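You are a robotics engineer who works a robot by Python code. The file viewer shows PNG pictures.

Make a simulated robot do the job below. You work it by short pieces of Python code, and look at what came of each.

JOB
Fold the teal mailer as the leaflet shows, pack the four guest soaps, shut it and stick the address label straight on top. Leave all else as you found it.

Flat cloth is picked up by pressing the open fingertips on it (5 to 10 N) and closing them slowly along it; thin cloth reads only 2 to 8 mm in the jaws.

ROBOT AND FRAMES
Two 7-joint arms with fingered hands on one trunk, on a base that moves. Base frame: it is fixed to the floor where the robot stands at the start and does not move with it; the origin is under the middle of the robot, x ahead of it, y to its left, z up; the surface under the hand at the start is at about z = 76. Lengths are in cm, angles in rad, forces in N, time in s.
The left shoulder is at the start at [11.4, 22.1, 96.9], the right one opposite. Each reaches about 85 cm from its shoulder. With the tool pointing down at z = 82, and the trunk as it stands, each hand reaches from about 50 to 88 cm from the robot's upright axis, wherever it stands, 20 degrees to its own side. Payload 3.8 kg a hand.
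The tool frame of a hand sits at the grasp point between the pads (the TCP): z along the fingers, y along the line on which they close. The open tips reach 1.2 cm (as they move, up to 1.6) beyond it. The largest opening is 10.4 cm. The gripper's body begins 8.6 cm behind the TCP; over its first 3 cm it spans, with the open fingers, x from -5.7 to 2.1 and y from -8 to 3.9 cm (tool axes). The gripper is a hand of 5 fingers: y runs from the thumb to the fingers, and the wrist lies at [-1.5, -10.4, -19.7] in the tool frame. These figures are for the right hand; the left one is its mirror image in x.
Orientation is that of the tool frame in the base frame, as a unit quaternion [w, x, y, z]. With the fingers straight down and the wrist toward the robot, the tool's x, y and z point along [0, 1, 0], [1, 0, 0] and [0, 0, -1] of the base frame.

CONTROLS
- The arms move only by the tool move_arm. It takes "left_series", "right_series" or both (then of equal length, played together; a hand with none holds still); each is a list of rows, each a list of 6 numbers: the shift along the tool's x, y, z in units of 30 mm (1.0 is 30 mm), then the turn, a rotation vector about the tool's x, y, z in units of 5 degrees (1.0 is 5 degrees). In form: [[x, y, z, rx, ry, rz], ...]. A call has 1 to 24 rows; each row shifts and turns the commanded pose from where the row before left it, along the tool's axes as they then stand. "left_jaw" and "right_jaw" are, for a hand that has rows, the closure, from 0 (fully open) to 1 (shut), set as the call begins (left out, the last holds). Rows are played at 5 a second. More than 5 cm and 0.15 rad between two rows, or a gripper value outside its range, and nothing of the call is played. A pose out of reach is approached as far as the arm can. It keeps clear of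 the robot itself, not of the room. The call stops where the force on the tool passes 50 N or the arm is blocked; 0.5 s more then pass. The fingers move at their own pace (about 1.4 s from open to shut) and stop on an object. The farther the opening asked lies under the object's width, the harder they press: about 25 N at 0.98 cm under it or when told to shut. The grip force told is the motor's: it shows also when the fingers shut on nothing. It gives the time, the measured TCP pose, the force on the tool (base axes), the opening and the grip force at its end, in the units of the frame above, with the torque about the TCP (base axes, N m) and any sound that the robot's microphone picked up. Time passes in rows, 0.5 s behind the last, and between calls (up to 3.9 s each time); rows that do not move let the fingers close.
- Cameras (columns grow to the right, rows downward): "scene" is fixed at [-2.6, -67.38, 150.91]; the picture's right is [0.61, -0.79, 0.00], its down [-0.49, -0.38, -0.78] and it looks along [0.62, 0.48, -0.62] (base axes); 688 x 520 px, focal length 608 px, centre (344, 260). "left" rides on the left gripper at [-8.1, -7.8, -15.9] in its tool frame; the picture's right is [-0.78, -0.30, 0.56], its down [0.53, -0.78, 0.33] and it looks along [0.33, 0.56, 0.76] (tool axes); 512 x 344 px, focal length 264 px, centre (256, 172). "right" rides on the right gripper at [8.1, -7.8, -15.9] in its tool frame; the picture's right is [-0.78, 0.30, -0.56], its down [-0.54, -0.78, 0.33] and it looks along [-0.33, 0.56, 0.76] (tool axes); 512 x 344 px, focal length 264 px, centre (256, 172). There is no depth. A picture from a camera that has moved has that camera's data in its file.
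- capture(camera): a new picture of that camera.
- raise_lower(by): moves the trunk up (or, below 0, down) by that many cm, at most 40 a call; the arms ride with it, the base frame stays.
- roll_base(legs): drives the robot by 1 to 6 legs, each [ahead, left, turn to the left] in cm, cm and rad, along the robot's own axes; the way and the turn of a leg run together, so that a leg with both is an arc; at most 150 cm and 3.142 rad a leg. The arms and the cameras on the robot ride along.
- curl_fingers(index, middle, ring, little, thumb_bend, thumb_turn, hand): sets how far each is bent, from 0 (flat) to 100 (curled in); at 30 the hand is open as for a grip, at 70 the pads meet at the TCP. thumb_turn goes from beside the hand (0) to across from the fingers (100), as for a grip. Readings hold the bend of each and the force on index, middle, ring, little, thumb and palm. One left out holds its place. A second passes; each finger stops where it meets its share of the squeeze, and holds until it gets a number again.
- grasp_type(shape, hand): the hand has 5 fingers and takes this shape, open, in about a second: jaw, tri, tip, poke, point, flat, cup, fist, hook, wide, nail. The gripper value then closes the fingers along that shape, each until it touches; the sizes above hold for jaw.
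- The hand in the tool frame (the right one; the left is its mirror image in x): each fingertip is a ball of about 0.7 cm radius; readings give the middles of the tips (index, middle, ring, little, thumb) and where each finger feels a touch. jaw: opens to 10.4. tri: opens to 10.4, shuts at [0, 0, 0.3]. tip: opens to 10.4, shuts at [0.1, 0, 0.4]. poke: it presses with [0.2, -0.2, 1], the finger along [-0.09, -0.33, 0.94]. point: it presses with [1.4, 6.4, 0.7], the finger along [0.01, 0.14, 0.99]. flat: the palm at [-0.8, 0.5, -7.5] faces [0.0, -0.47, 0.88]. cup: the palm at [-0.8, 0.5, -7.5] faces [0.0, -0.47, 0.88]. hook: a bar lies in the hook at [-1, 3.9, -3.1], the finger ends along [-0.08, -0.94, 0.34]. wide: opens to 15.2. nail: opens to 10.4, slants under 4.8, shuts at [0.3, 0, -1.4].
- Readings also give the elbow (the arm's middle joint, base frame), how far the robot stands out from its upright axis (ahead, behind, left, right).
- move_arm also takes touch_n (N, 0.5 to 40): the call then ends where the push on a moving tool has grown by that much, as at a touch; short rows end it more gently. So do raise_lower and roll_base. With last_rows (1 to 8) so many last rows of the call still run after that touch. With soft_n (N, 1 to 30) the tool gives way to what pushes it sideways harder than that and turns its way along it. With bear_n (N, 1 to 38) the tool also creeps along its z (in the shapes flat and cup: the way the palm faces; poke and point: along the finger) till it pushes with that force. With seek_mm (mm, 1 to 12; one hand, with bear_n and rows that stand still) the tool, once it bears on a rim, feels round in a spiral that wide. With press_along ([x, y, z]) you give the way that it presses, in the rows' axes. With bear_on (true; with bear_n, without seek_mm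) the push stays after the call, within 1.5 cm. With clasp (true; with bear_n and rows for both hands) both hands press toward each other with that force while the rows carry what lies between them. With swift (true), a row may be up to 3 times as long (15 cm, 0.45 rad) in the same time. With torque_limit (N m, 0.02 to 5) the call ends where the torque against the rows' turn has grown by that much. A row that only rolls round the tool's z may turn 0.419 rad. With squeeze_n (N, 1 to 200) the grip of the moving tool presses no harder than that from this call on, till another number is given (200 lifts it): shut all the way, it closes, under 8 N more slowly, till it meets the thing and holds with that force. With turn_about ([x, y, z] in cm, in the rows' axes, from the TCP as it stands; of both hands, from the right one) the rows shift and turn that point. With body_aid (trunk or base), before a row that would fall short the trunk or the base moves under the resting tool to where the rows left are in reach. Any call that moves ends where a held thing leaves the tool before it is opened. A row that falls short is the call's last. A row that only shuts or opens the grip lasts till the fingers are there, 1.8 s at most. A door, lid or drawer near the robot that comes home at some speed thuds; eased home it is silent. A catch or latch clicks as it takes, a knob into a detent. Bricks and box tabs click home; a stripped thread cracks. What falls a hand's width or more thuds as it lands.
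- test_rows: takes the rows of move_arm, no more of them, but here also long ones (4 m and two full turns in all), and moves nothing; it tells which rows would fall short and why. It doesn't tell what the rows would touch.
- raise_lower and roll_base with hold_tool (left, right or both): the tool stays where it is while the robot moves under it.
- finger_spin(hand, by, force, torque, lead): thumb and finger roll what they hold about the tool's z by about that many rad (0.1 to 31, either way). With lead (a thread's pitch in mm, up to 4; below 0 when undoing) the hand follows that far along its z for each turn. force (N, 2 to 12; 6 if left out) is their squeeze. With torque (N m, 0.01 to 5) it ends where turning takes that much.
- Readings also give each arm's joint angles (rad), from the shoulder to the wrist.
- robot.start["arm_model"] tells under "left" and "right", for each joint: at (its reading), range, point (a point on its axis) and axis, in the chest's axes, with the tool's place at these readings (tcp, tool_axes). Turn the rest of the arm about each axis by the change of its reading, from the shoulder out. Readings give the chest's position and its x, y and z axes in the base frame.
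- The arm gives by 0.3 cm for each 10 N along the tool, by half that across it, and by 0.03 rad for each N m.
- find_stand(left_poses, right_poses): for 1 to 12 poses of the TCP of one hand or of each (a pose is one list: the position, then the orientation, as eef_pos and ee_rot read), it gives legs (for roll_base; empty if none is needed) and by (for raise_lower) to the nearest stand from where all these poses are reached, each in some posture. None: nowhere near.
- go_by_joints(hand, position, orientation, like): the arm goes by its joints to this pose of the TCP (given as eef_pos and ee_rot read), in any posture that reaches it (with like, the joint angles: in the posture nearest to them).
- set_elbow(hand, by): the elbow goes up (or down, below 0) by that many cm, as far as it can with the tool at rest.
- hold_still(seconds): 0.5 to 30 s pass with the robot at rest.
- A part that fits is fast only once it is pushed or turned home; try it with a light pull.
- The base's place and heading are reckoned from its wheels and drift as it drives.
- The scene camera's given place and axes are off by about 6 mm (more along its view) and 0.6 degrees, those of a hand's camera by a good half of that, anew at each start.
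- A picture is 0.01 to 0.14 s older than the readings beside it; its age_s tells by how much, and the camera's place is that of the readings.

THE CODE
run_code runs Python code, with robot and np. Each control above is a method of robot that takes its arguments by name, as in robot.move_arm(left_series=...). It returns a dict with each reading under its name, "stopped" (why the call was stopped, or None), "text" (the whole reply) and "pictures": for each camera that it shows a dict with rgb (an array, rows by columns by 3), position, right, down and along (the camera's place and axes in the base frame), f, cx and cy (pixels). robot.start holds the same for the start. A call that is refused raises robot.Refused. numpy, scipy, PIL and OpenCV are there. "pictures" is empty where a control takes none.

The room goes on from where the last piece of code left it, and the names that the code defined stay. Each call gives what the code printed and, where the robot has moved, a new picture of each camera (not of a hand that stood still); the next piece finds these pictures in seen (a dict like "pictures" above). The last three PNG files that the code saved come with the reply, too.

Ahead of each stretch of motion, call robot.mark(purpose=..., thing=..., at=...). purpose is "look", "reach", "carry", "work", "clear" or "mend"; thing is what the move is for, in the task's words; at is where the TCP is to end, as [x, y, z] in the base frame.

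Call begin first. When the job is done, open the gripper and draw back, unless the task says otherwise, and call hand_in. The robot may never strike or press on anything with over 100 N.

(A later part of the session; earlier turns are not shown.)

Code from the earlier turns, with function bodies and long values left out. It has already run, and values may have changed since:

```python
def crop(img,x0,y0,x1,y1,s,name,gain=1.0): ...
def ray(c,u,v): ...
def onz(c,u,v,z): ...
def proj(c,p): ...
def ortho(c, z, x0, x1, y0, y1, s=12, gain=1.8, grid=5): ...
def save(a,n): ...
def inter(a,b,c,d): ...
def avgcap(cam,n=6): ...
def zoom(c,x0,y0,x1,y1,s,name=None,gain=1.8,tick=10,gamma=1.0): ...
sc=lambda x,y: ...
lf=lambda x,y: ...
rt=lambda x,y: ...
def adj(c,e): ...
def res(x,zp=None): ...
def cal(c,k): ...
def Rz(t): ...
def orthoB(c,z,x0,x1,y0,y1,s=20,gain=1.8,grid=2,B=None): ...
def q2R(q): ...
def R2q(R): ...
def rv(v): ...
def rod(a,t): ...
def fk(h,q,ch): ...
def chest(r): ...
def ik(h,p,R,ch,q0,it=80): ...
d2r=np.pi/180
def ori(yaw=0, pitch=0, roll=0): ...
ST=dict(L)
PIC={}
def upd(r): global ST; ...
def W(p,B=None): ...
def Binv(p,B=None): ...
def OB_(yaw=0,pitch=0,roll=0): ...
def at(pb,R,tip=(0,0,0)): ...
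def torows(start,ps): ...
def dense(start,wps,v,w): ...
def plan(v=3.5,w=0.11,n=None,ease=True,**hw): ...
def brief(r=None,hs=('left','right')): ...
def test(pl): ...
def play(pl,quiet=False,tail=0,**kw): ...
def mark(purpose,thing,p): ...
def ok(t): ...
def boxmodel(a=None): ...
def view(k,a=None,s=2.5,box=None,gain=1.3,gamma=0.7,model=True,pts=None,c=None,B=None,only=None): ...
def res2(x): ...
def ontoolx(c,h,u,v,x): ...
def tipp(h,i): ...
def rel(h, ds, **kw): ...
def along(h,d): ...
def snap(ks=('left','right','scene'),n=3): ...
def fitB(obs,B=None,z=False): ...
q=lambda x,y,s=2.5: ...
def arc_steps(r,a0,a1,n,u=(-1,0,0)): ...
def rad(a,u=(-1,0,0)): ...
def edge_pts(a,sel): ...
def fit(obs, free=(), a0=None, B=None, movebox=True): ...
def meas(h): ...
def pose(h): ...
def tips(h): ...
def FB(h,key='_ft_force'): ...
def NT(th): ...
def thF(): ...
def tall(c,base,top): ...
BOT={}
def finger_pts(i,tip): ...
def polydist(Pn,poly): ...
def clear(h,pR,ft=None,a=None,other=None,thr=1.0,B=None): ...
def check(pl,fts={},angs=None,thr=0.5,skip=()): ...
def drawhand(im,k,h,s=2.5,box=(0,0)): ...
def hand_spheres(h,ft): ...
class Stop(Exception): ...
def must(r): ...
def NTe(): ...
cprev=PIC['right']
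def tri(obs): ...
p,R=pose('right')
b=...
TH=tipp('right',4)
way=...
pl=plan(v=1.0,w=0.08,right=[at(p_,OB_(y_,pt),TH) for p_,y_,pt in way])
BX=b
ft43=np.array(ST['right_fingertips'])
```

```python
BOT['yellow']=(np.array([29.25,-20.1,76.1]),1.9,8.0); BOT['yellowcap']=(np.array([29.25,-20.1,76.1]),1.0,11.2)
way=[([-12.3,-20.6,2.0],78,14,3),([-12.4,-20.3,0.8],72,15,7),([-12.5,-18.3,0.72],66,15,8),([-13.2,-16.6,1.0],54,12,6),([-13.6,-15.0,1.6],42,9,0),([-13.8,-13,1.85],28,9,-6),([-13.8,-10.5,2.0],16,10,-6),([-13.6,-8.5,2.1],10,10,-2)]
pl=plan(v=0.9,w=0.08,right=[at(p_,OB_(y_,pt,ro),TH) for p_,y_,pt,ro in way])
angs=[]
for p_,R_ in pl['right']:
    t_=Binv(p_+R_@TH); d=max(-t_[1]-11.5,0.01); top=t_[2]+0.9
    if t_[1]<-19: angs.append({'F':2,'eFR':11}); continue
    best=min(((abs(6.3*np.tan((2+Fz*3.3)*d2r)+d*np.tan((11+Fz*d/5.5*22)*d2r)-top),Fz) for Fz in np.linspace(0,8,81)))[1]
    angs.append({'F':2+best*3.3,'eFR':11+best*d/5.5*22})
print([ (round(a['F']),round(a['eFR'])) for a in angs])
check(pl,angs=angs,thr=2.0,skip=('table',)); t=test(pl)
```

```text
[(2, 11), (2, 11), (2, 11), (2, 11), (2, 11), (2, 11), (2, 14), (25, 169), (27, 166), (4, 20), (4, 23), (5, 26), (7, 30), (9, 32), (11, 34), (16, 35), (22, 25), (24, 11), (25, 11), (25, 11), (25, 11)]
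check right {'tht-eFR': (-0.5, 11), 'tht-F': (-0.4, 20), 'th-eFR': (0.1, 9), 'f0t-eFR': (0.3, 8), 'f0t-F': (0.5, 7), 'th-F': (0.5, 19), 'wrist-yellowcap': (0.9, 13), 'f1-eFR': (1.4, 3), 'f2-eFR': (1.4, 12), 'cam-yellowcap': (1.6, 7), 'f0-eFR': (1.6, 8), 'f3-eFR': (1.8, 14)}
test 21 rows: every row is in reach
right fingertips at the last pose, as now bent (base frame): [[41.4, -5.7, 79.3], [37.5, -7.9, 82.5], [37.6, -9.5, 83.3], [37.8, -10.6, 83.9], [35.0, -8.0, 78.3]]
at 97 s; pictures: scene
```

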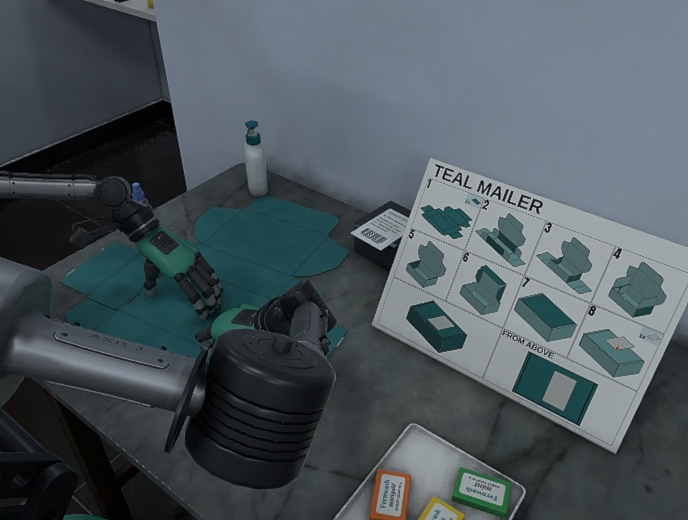

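```python
mark('reach','get under the right front ear of the mailer',at(way[3][0],OB_(*way[3][1:]),TH)[0])
pl=plan(v=1.0,w=0.08,right=[at(p_,OB_(y_,pt,ro),TH) for p_,y_,pt,ro in way[:2]])
r=must(play(pl)); print(tips('right')[4])
pl=plan(v=0.8,w=0.08,right=[at(p_,OB_(y_,pt,ro),TH) for p_,y_,pt,ro in [([-12.5,-18.6,0.68],66,15,8),([-13.0,-16.9,0.85],57,13,6)]])
r=must(play(pl)); print(tips('right')[4])
snap(('right',))
save(view('right',{'F':2,'eFR':15},pts=tips('right')),'a.png')
```

```text
t 98.0 stopped: None
  right B [-11.53 -16.84   0.64] F [0.0, 0.2, 0.0] T [0.01, 0.01, 0.02] gap 5.51 ff [0.0, 0.0, 0.0, 0.0, 0.0, 0.0] q [0.91, 0.97, -1.53, 1.48, 2.37, -0.76, -1.61]
   ['left_still pressing with: 26', 'left_touch: [-, [0.9, 6.23, 0.93], -, -, [-0.25, -6.77, 0.59]]', "right joints allow a turn about the tool's z of: [0.698, -2.094]"]
[-12.52 -20.4    0.73]
t 99.9 stopped: None
  right B [-10.86 -13.85   0.6 ] F [1.3, -7.4, 2.8] T [-0.02, 0.05, 0.18] gap 5.51 ff [0.0, 0.0, 0.0, 0.0, 7.3, 0.0] q [0.96, 1.02, -1.66, 1.69, 2.26, -0.36, -1.32]
   ['left_still pressing with: 26', 'left_touch: [-, [0.95, 6.22, 0.96], -, -, [-0.25, -6.8, 0.43]]', 'right_touch: [-, -, -, -, [-0.06, -4.62, -2.71]]', "right joints allow a turn about the tool's z of: [0.873, -2.618]"]
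[-12.67 -17.18   0.74]
at 100 s; pictures: scene, right, a.png
```

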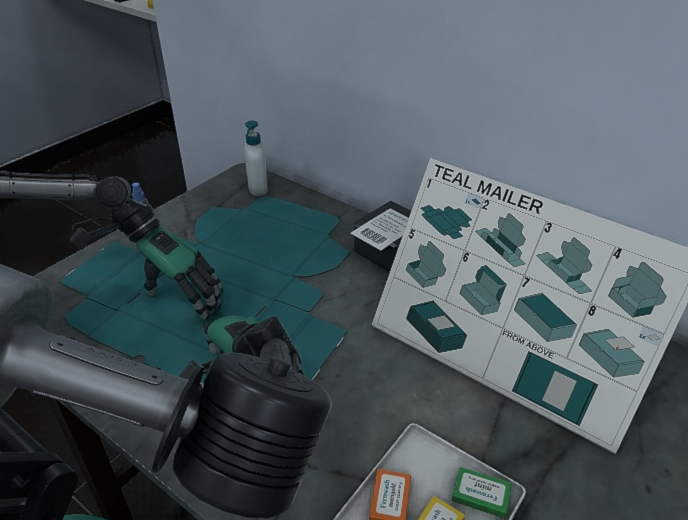

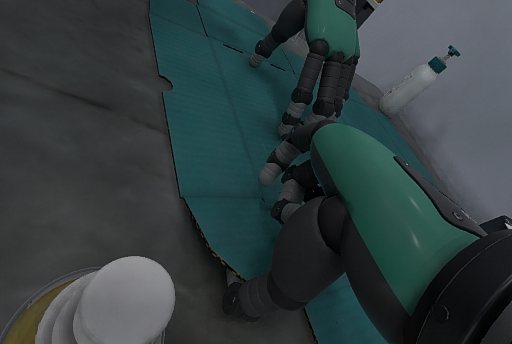

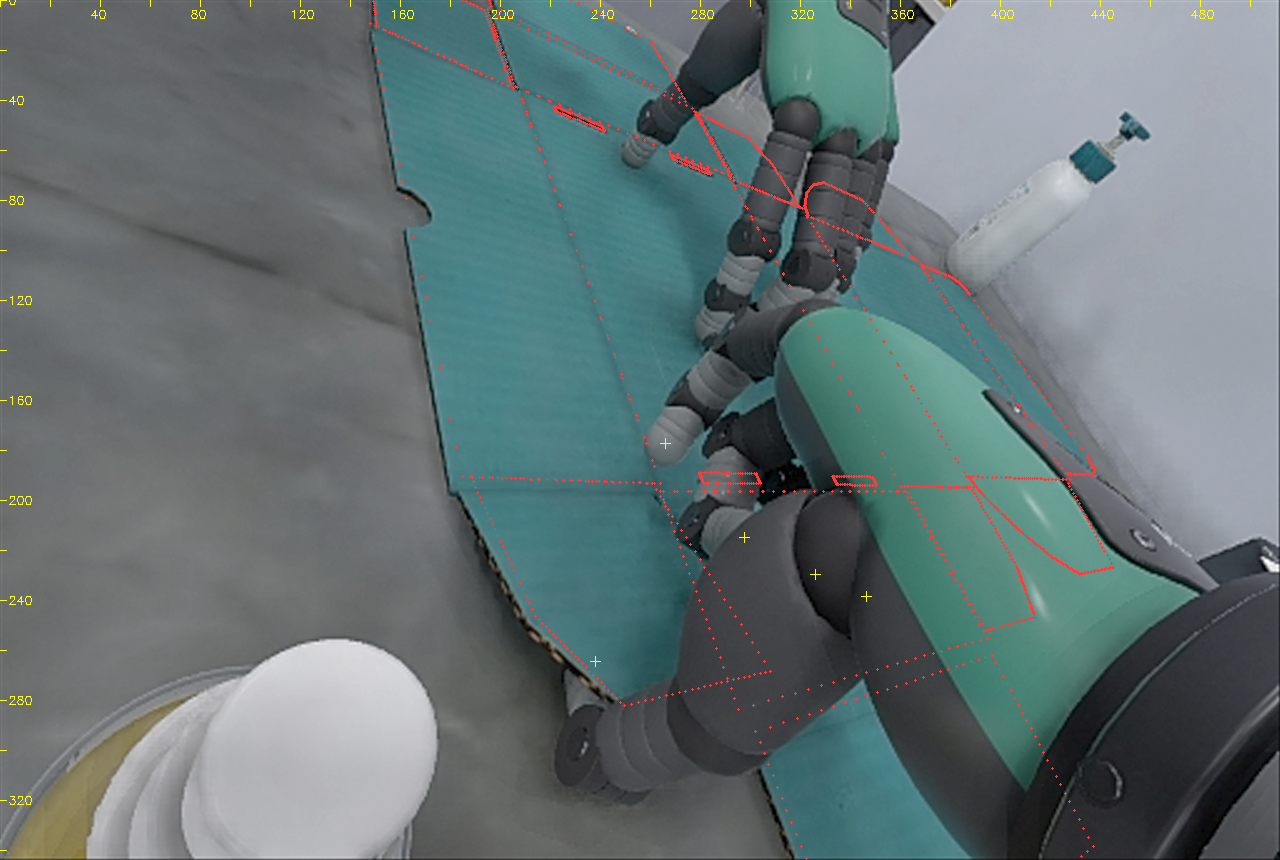

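```python
way=[([-13.3,-17.1,0.9],55,13,6),([-13.75,-16.0,1.25],47,11,3),([-13.95,-14.8,1.6],39,9,-1),([-13.9,-13,1.8],27,9,-6),([-13.9,-10.5,1.9],16,10,-6),([-13.7,-8.8,2.1],10,10,-2)]
pl=plan(v=0.8,w=0.08,right=[at(p_,OB_(y_,pt,ro),TH) for p_,y_,pt,ro in way])
check(pl,thr=1.5,skip=('table','eFR','-F'))
mark('work','get under the front wall of the mailer',pl['right'][-1][0])
r=must(play(pl,tail=2)); print(tips('right')[4])
snap(('right','left'))
save(view('right',{'F':22,'eFR':11},pts=tips('right')),'a.png')
```

```text
check right {'wrist-yellowcap': (0.7, 5)}
t 104.0 stopped: None
  right B [-10.42  -8.41   1.57] F [-3.2, -13.0, -4.5] T [0.05, -0.15, 0.44] gap 5.47 ff [0.0, 0.0, 0.0, 1.8, 14.1, 0.1] q [0.08, 0.66, -0.84, 2.03, -0.13, -0.89, 0.76]
   ['left_mean force: [0.95, 7.76, 25.15]', 'left_still pressing with: 26', 'left_touch: [[-0.6, 5.88, 0.89], [0.69, 6.26, 0.85], -, -, [0.29, -6.82, 0.46]]', 'right_mean force: [-2.83, -12.22, -4.23]', 'right_touch: [-, -, -, [-3.94, -0.6, -4.51], [0.42, -3.27, -1.32]]', "right joints allow a turn about the tool's z of: [1.222, -4.538]"]
[-14.18  -9.19   1.86]
at 104 s; pictures: scene, right, a.png
```

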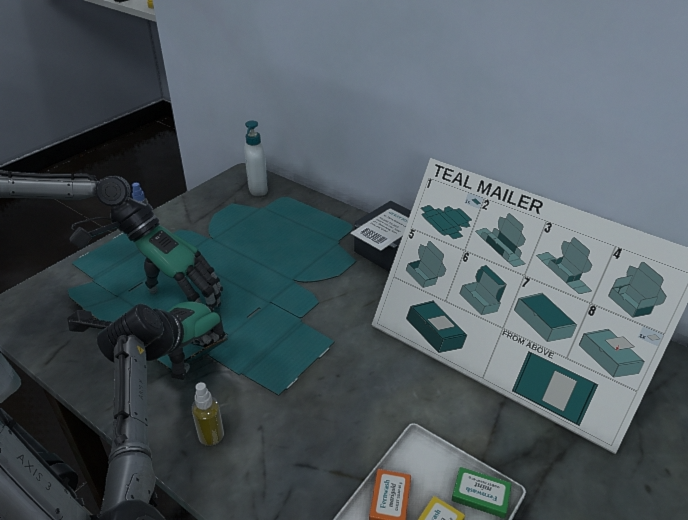

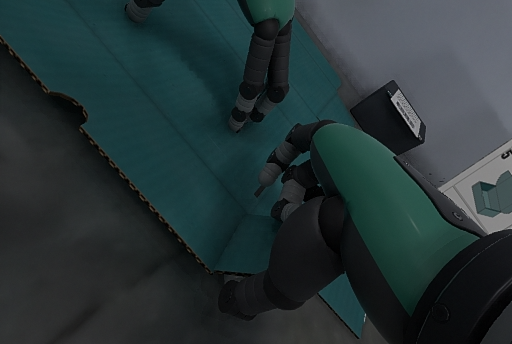

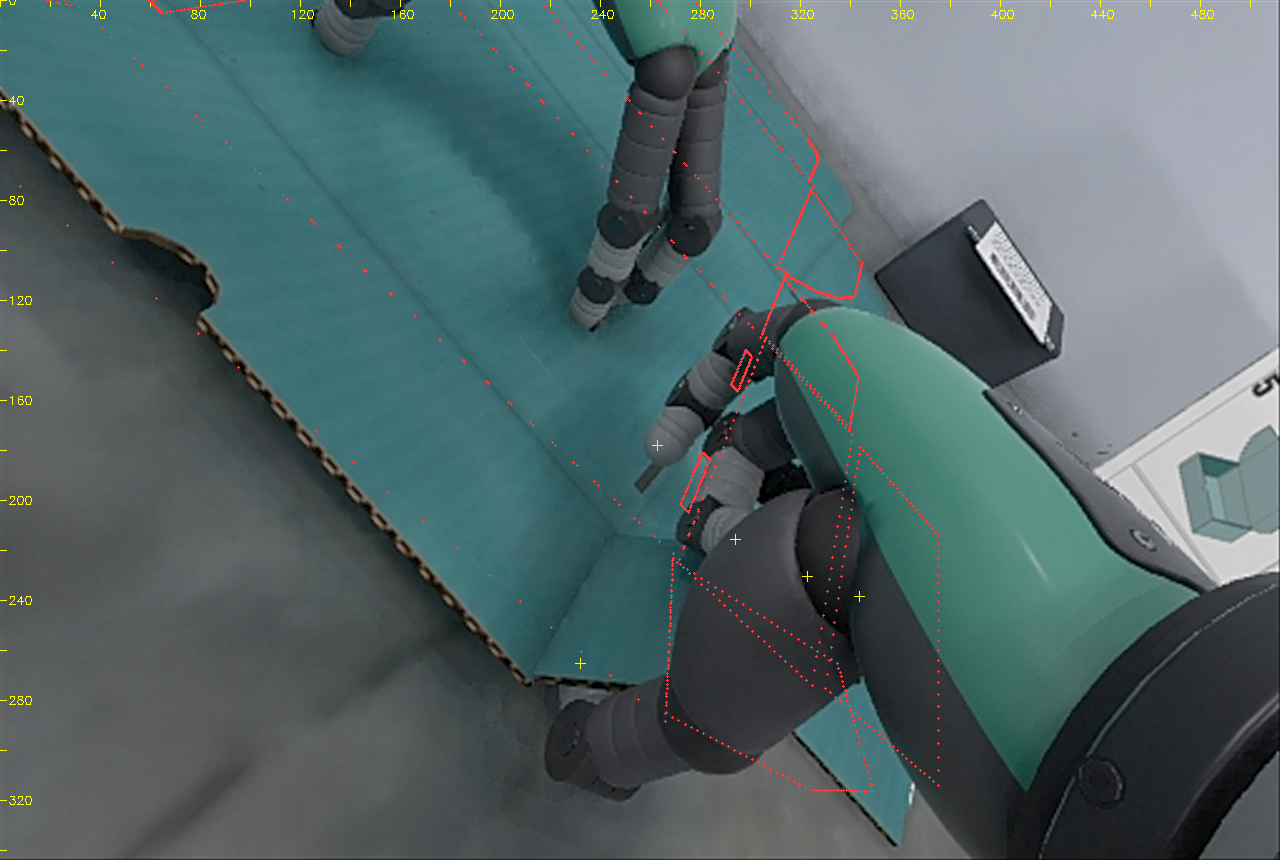

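```python
save(view('left',{'F':22,'eFR':40}),'b.png')
b,a=fit([('right','base',(0,3),q(190,25)),('right','base',(0,3),q(400,280)),('right','base',0,q(615,533)),('right','F',(1,2),q(5,100)),('right','F',(1,2),q(205,318)),('right','F',1,q(532,678)),('right','eFR',(3,4),q(630,682)),('right','iR',1,q(898,842)),
 ('scene','iR',1,(279,392.5)),('scene','iR',2,(333,344)),('scene','wR',5,(355,262)),('scene','iL',2,(119,232))][:-1],free=('F','eFR'),a0={'F':22,'eFR':40})
save(view('right',a,B=b),'a.png'); save(view('scene',a,B=b,box=(40,170,400,460),s=4),'c.png')
BX=b; ANG=a; print(tips('right'),tips('left'),ST['right_elbow'])
```

```text
box [47.38  3.91 76.28] 0.011 {'F': np.float64(19.0), 'eFR': np.float64(47.5)} res [ 2.4  0.5  1.1  1.  -0.3  0.  -0.8 -0.7 -0.  -1.3  0.   0.3  2.   2.  -3.4  1.1 -1.4]
[[ -6.48 -10.22   2.8 ]
 [-10.43 -12.39   6.08]
 [-10.26 -14.07   6.91]
 [-10.08 -15.11   7.56]
 [-13.06 -12.53   1.86]] [[-2.25 -5.12  0.68]
 [-0.54 -4.96  0.79]
 [ 1.18 -5.04  1.06]
 [ 2.6  -4.59  3.01]
 [-3.01  7.2   0.62]] [4.94, -38.25, 99.71]
at 104 s; pictures: b.png, a.png, c.png
```

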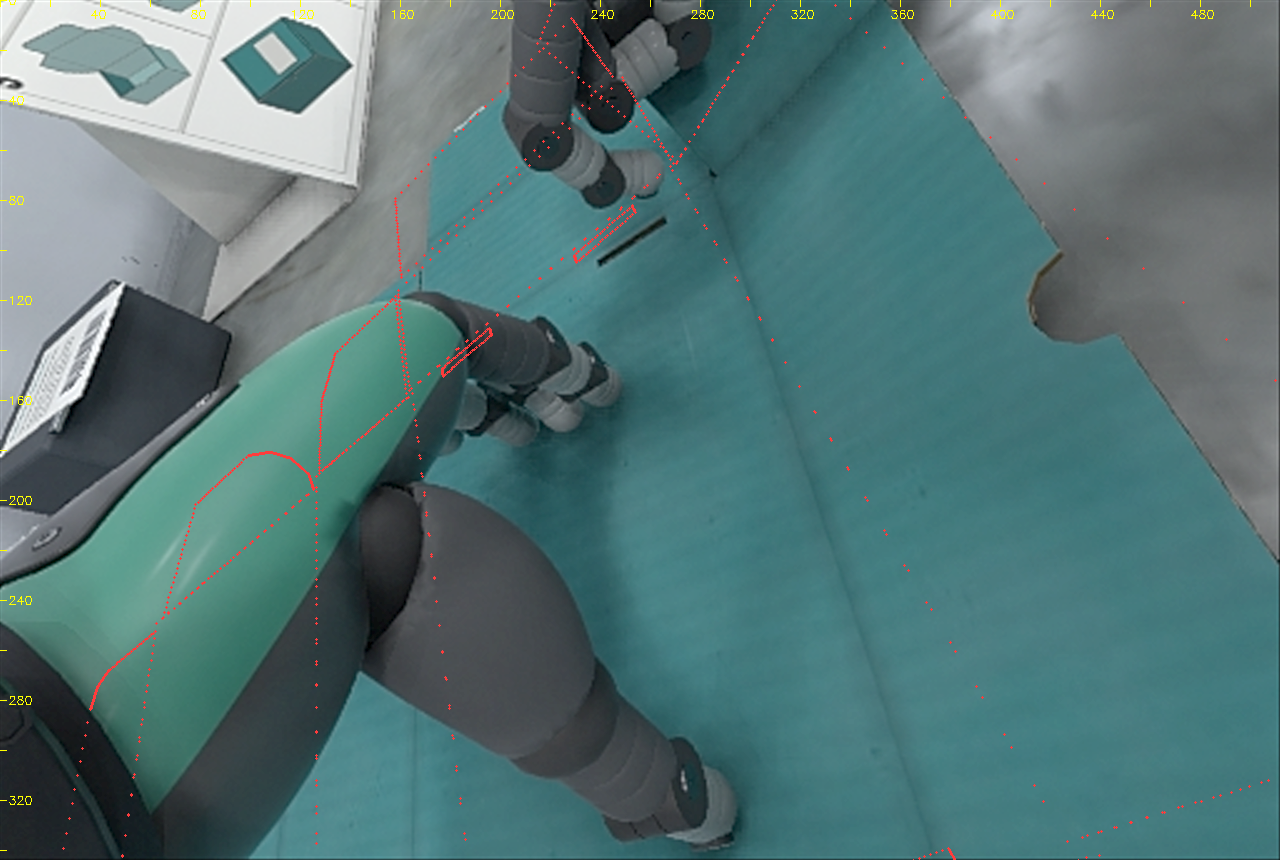

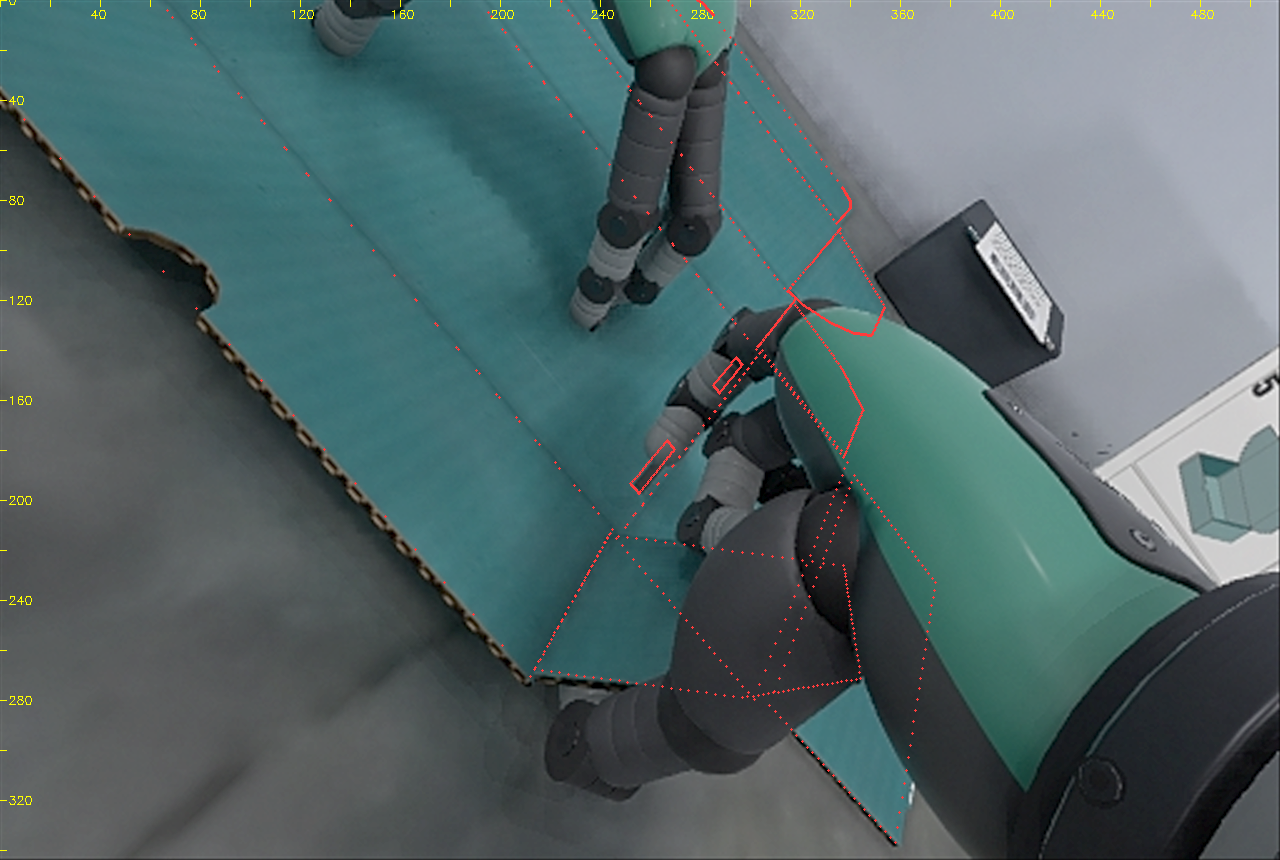

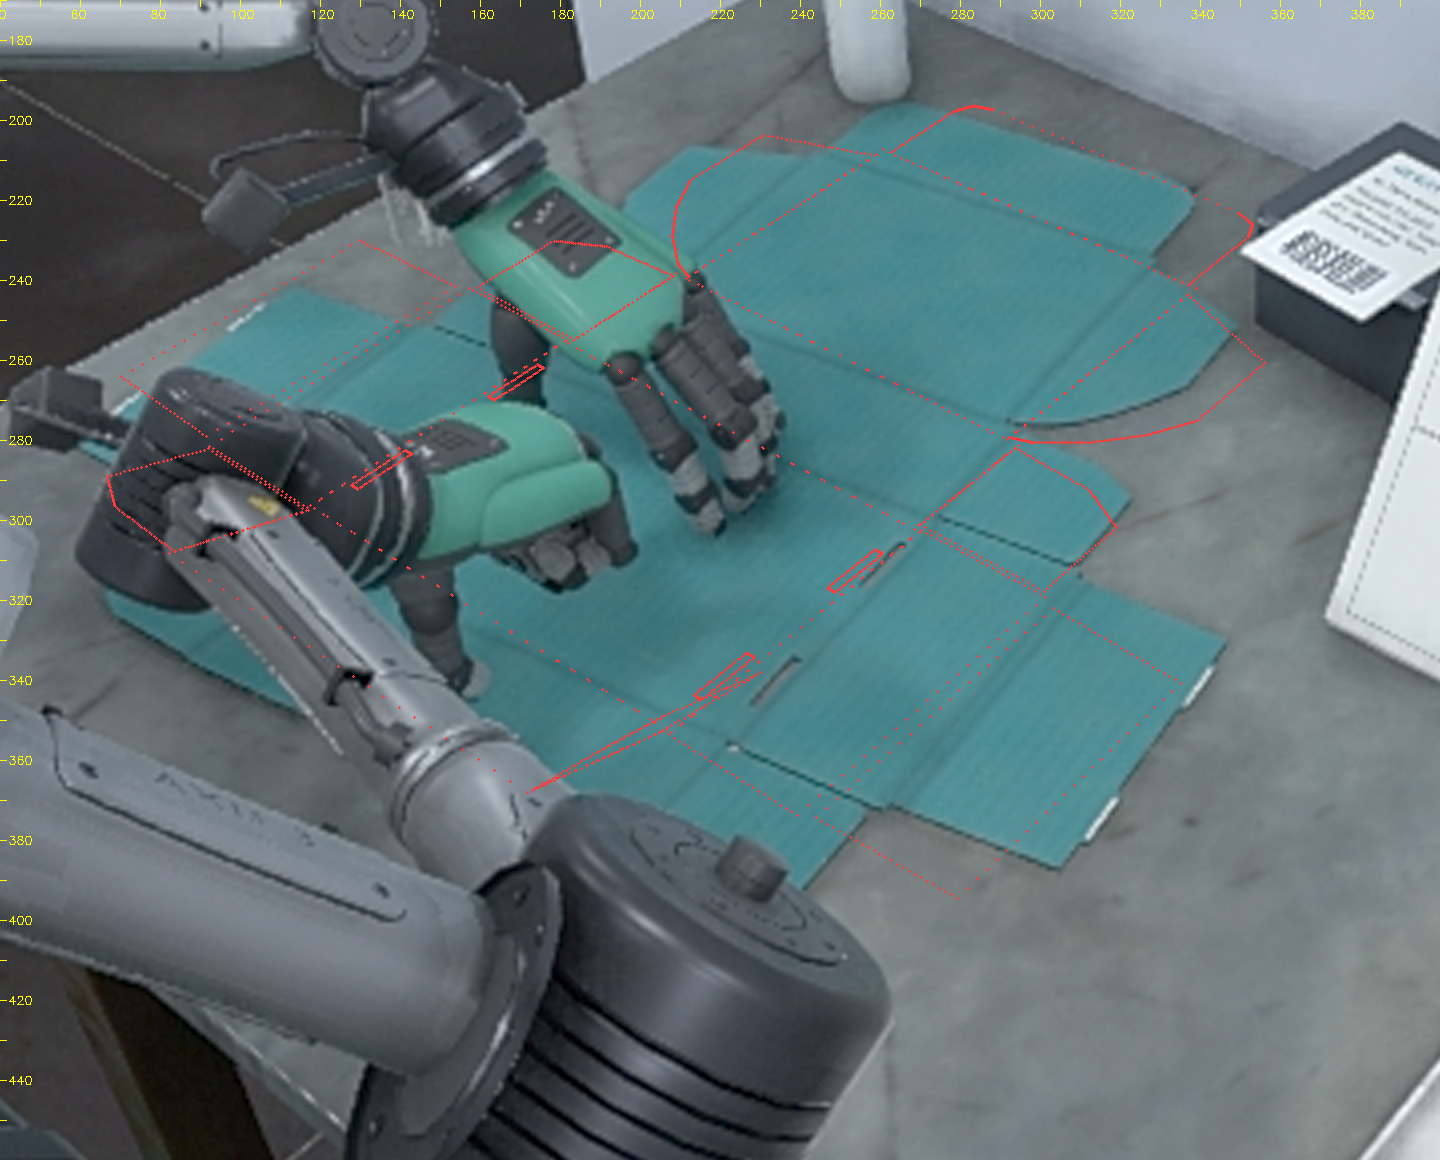

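```python
TH=np.array([-0.04,-3.54,-1.05])
p,R=meas('right'); t=tips('right')[4]
r0=np.hypot(t[0]+7.65,t[2]); a0=np.degrees(np.arctan2(t[2],-(t[0]+7.65))); print(r0,a0)
pc,Rc=pose('right'); tc=Binv(pc+Rc@TH); print('cmd thumb',tc)
ps=[];angs=[]
for k,s_ in enumerate(np.linspace(0,1,13)[1:]):
    th=a0+s_*55; rr=r0-0.45*s_; off=max(0,1-s_*4)
    tb=np.array([-7.65-rr*np.cos(th*d2r),t[1]+0.3,rr*np.sin(th*d2r)])*(1-off)+off*(tc+np.array([0,0,rr*np.sin(th*d2r)-t[2]]))
    ps.append((W(tb)-Rc@TH,Rc)); angs.append({'F':19+s_*58,'eFR':47})
pl={'right':ps}
check(pl,angs=angs,thr=0.6,skip=('table',))
print(clear('left',meas('left'),a={'F':113},thr=1.5))
mark('work','fold up the front wall of the mailer',ps[-1][0])
r=must(play(pl,tail=2)); print(tips('right')[4])
snap()
save(view('right',{'F':77,'eFR':47}),'a.png');save(view('left',{'F':77,'eFR':47}),'b.png')
```

```text
5.716795687485249 18.93922668556693
cmd thumb [-12.93 -12.38   2.03]
check right {'tht-eFR': (-0.3, 0), 'tht-F': (-0.2, 2), 'th-eFR': (0.4, 0), 'th-F': (0.5, 2), 'f2-eFR': (0.5, 10)}
{'tht-table': -0.1, 'f0t-table': -0.0, 'thb-F': 0.1, 'f1t-table': 0.1, 'f2t-table': 0.4, 'f0-F': 0.6, 'th-F': 1.2, 'th-table': 1.3}
t 107.3 stopped: None
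  right B [ -5.54 -10.87   4.68] F [-5.5, -9.0, -0.5] T [0.03, -0.03, 0.27] gap 5.49 ff [0.1, 0.3, 0.1, 0.0, 10.5, 0.0] q [0.2, 0.64, -0.83, 2.01, 0.01, -0.96, 0.7]
   ['left_mean force: [1.53, 6.75, 25.02]', 'left_still pressing with: 26', 'left_touch: [[-0.66, 5.82, 0.92], [0.68, 6.09, 0.95], -, -, [0.13, -6.88, 0.5]]', 'right_mean force: [-5.43, -9.81, -1.15]', 'right_touch: [-, [-1.59, -0.1, -3.11], -, -, [0.34, -3.12, -0.72]]', "right joints allow a turn about the tool's z of: [1.745, -4.014]"]
[ -8.98 -12.28   5.05]
at 107 s; pictures: scene, right, a.png, b.png
```

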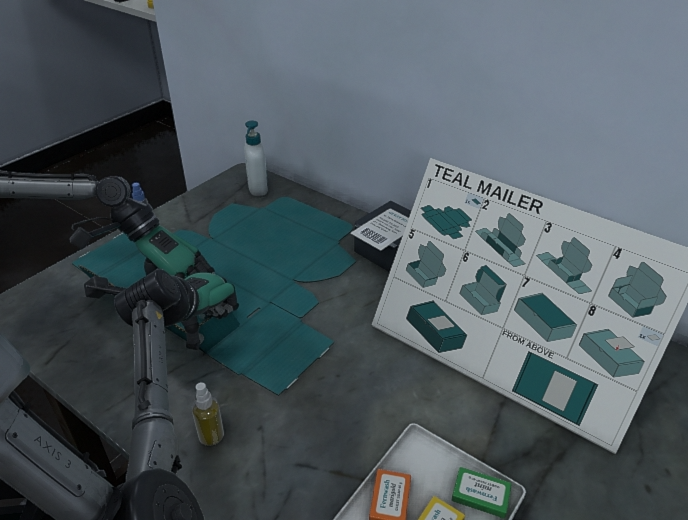

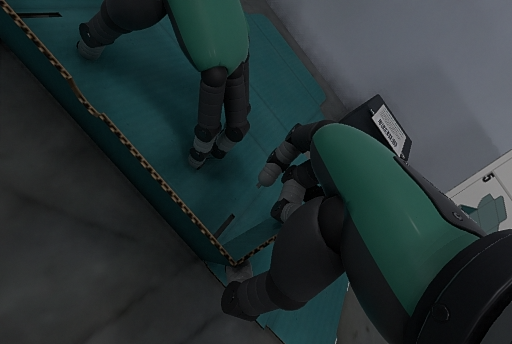

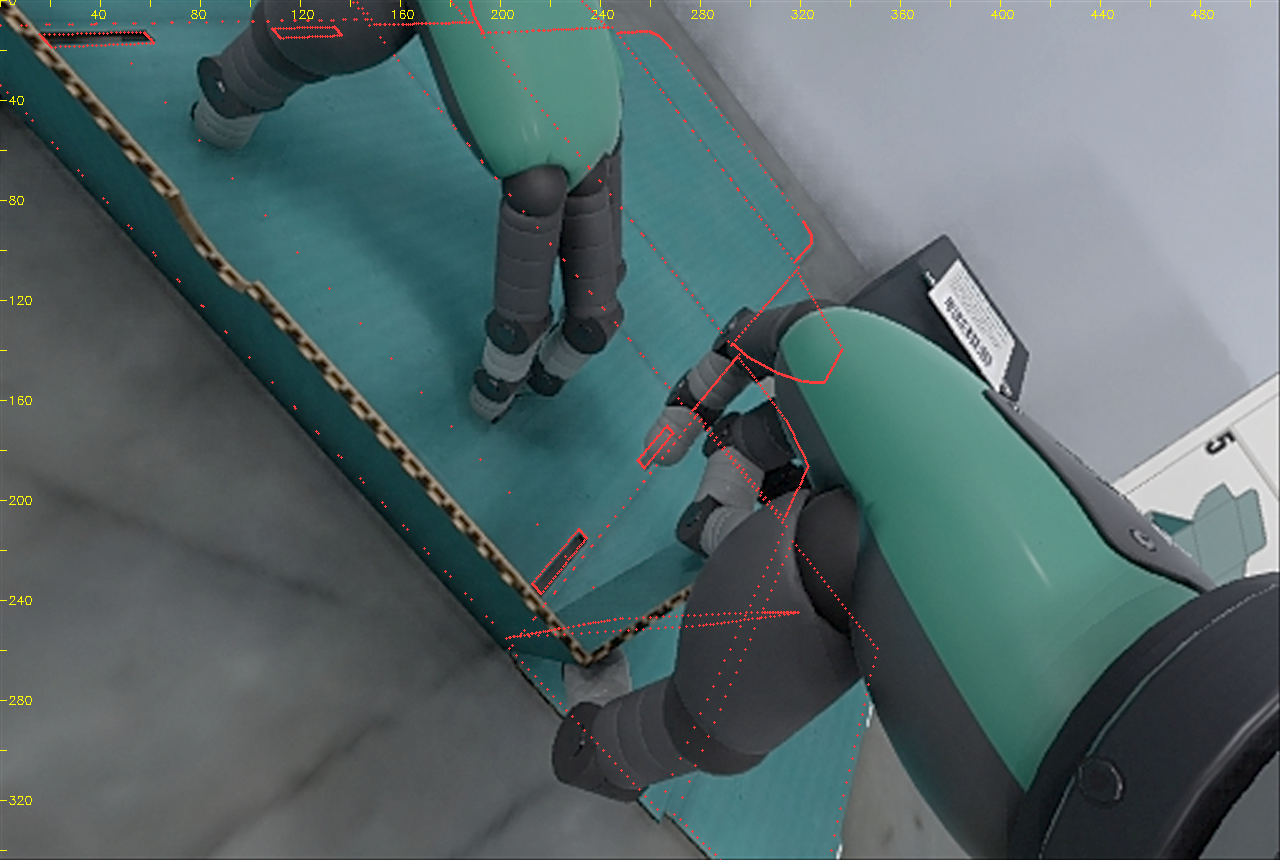

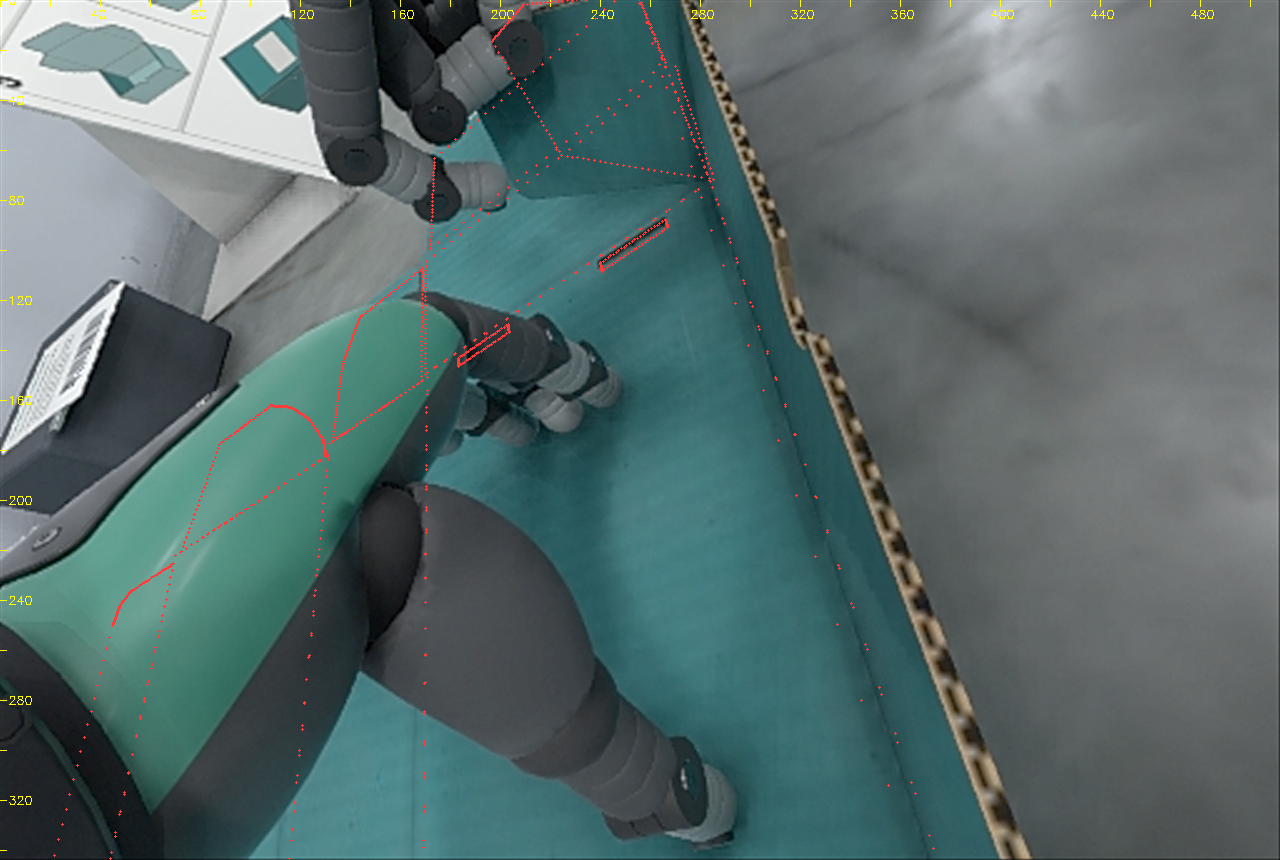

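```python
bl,al=fit([('right','F',1,q(588,660)),('right','F',(1,2),q(160,175)),('right','eFR',(3,4),q(685,592)),('left','F',(1,2),q(1020,850)),('left','F',(1,2),q(690,5)),('left','eFR',1,q(525,197))],free=('F','eFR'),a0={'F':68,'eFR':65},movebox=False)
p,R=pose('right'); Rb=Rz(BX['th'])
pl=plan(v=1.6,w=0.08,right=[(p+Rb@np.array([-1.2,-0.6,0.3]),R),(p+Rb@np.array([-3.5,-0.6,1.8]),R),at([-9.5,-11,10.5],OB_(5,8))])
mark('clear','front wall of the mailer',pl['right'][-1][0])
r=must(play(pl))
r=upd(robot.grasp_type(shape='jaw',hand='right'))
snap()
save(view('right',{'F':46,'eFR':45}),'a.png');save(view('left',{'F':46,'eFR':45}),'b.png')
```

```text
box [47.38  3.91 76.28] 0.011 {'F': np.float64(68.2), 'eFR': np.float64(72.7)} res [ 0.  -1.6  1.  -0.3  0.  -0.4 -1.5 -0.6]
t 109.2 stopped: None
  right B [ -9.5  -10.81  10.5 ] F [-0.8, -0.9, 0.3] T [0.01, 0.0, 0.02] gap 5.48 ff [0.0, 0.0, 0.0, 0.0, 0.0, 0.1] q [0.12, 0.57, -0.78, 2.25, -0.14, -1.32, 0.88]
   ['left_still pressing with: 26', 'left_touch: [-, [0.69, 6.21, 0.94], -, -, [0.21, -6.9, 0.55]]', "right joints allow a turn about the tool's z of: [1.396, -4.538]"]
at 111 s; pictures: scene, right, a.png, b.png
```

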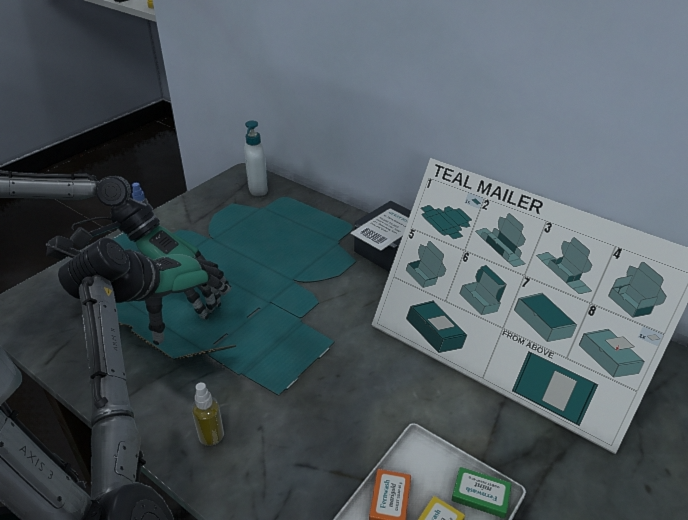

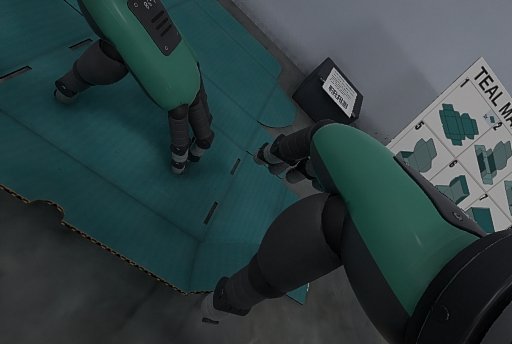

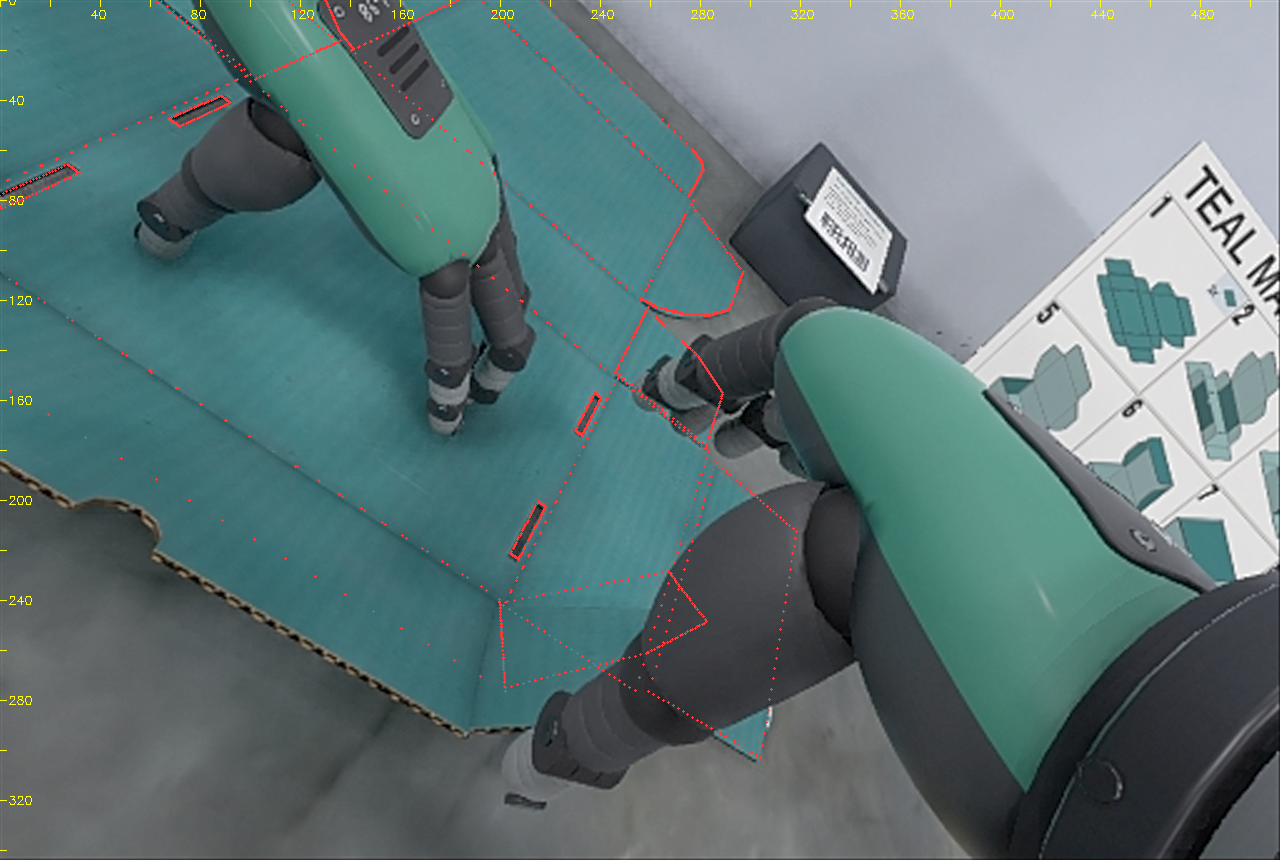

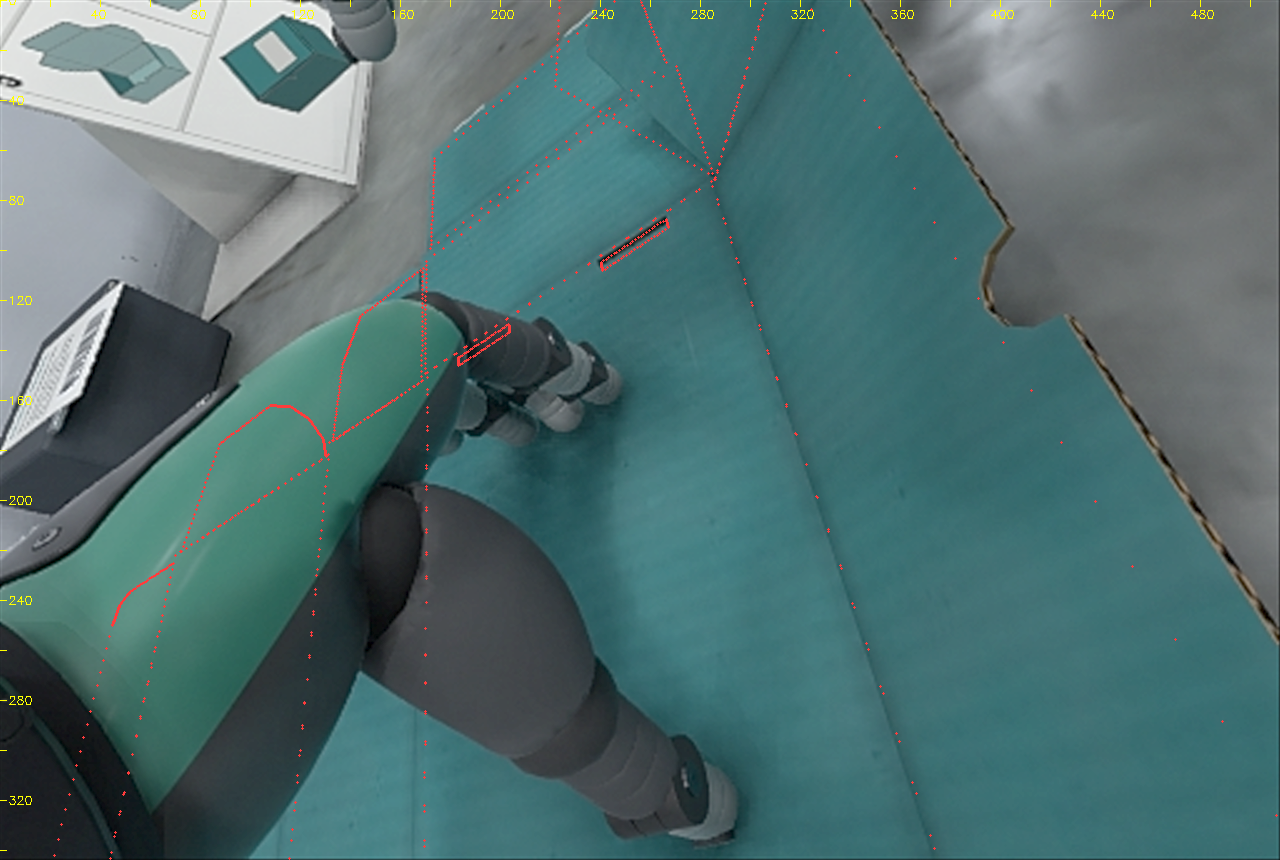

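```python
bl,al=fit([('right','F',1,q(467,731)),('right','F',(1,2),q(5,461)),('right','F',(1,2),q(160,551)),('right','eFR',(3,4),q(528,727)),('right','eFR',(0,1),q(645,609)),('left','F',(1,2),q(1275,640)),('left','F',(1,2),q(863,5)),('left','eFR',1,q(587,50))],free=('F','eFR'),a0={'F':35,'eFR':40},movebox=False)
ANG=al
save(view('scene',box=(40,170,400,460),s=4),'c.png')
```

```text
box [47.38  3.91 76.28] 0.011 {'F': np.float64(32.2), 'eFR': np.float64(34.9)} res [ 1.3  0.2  0.6  0.5 -0.7 -0.6  0.1 -0.8 -0.3 -0.2]
at 111 s; pictures: c.png
```

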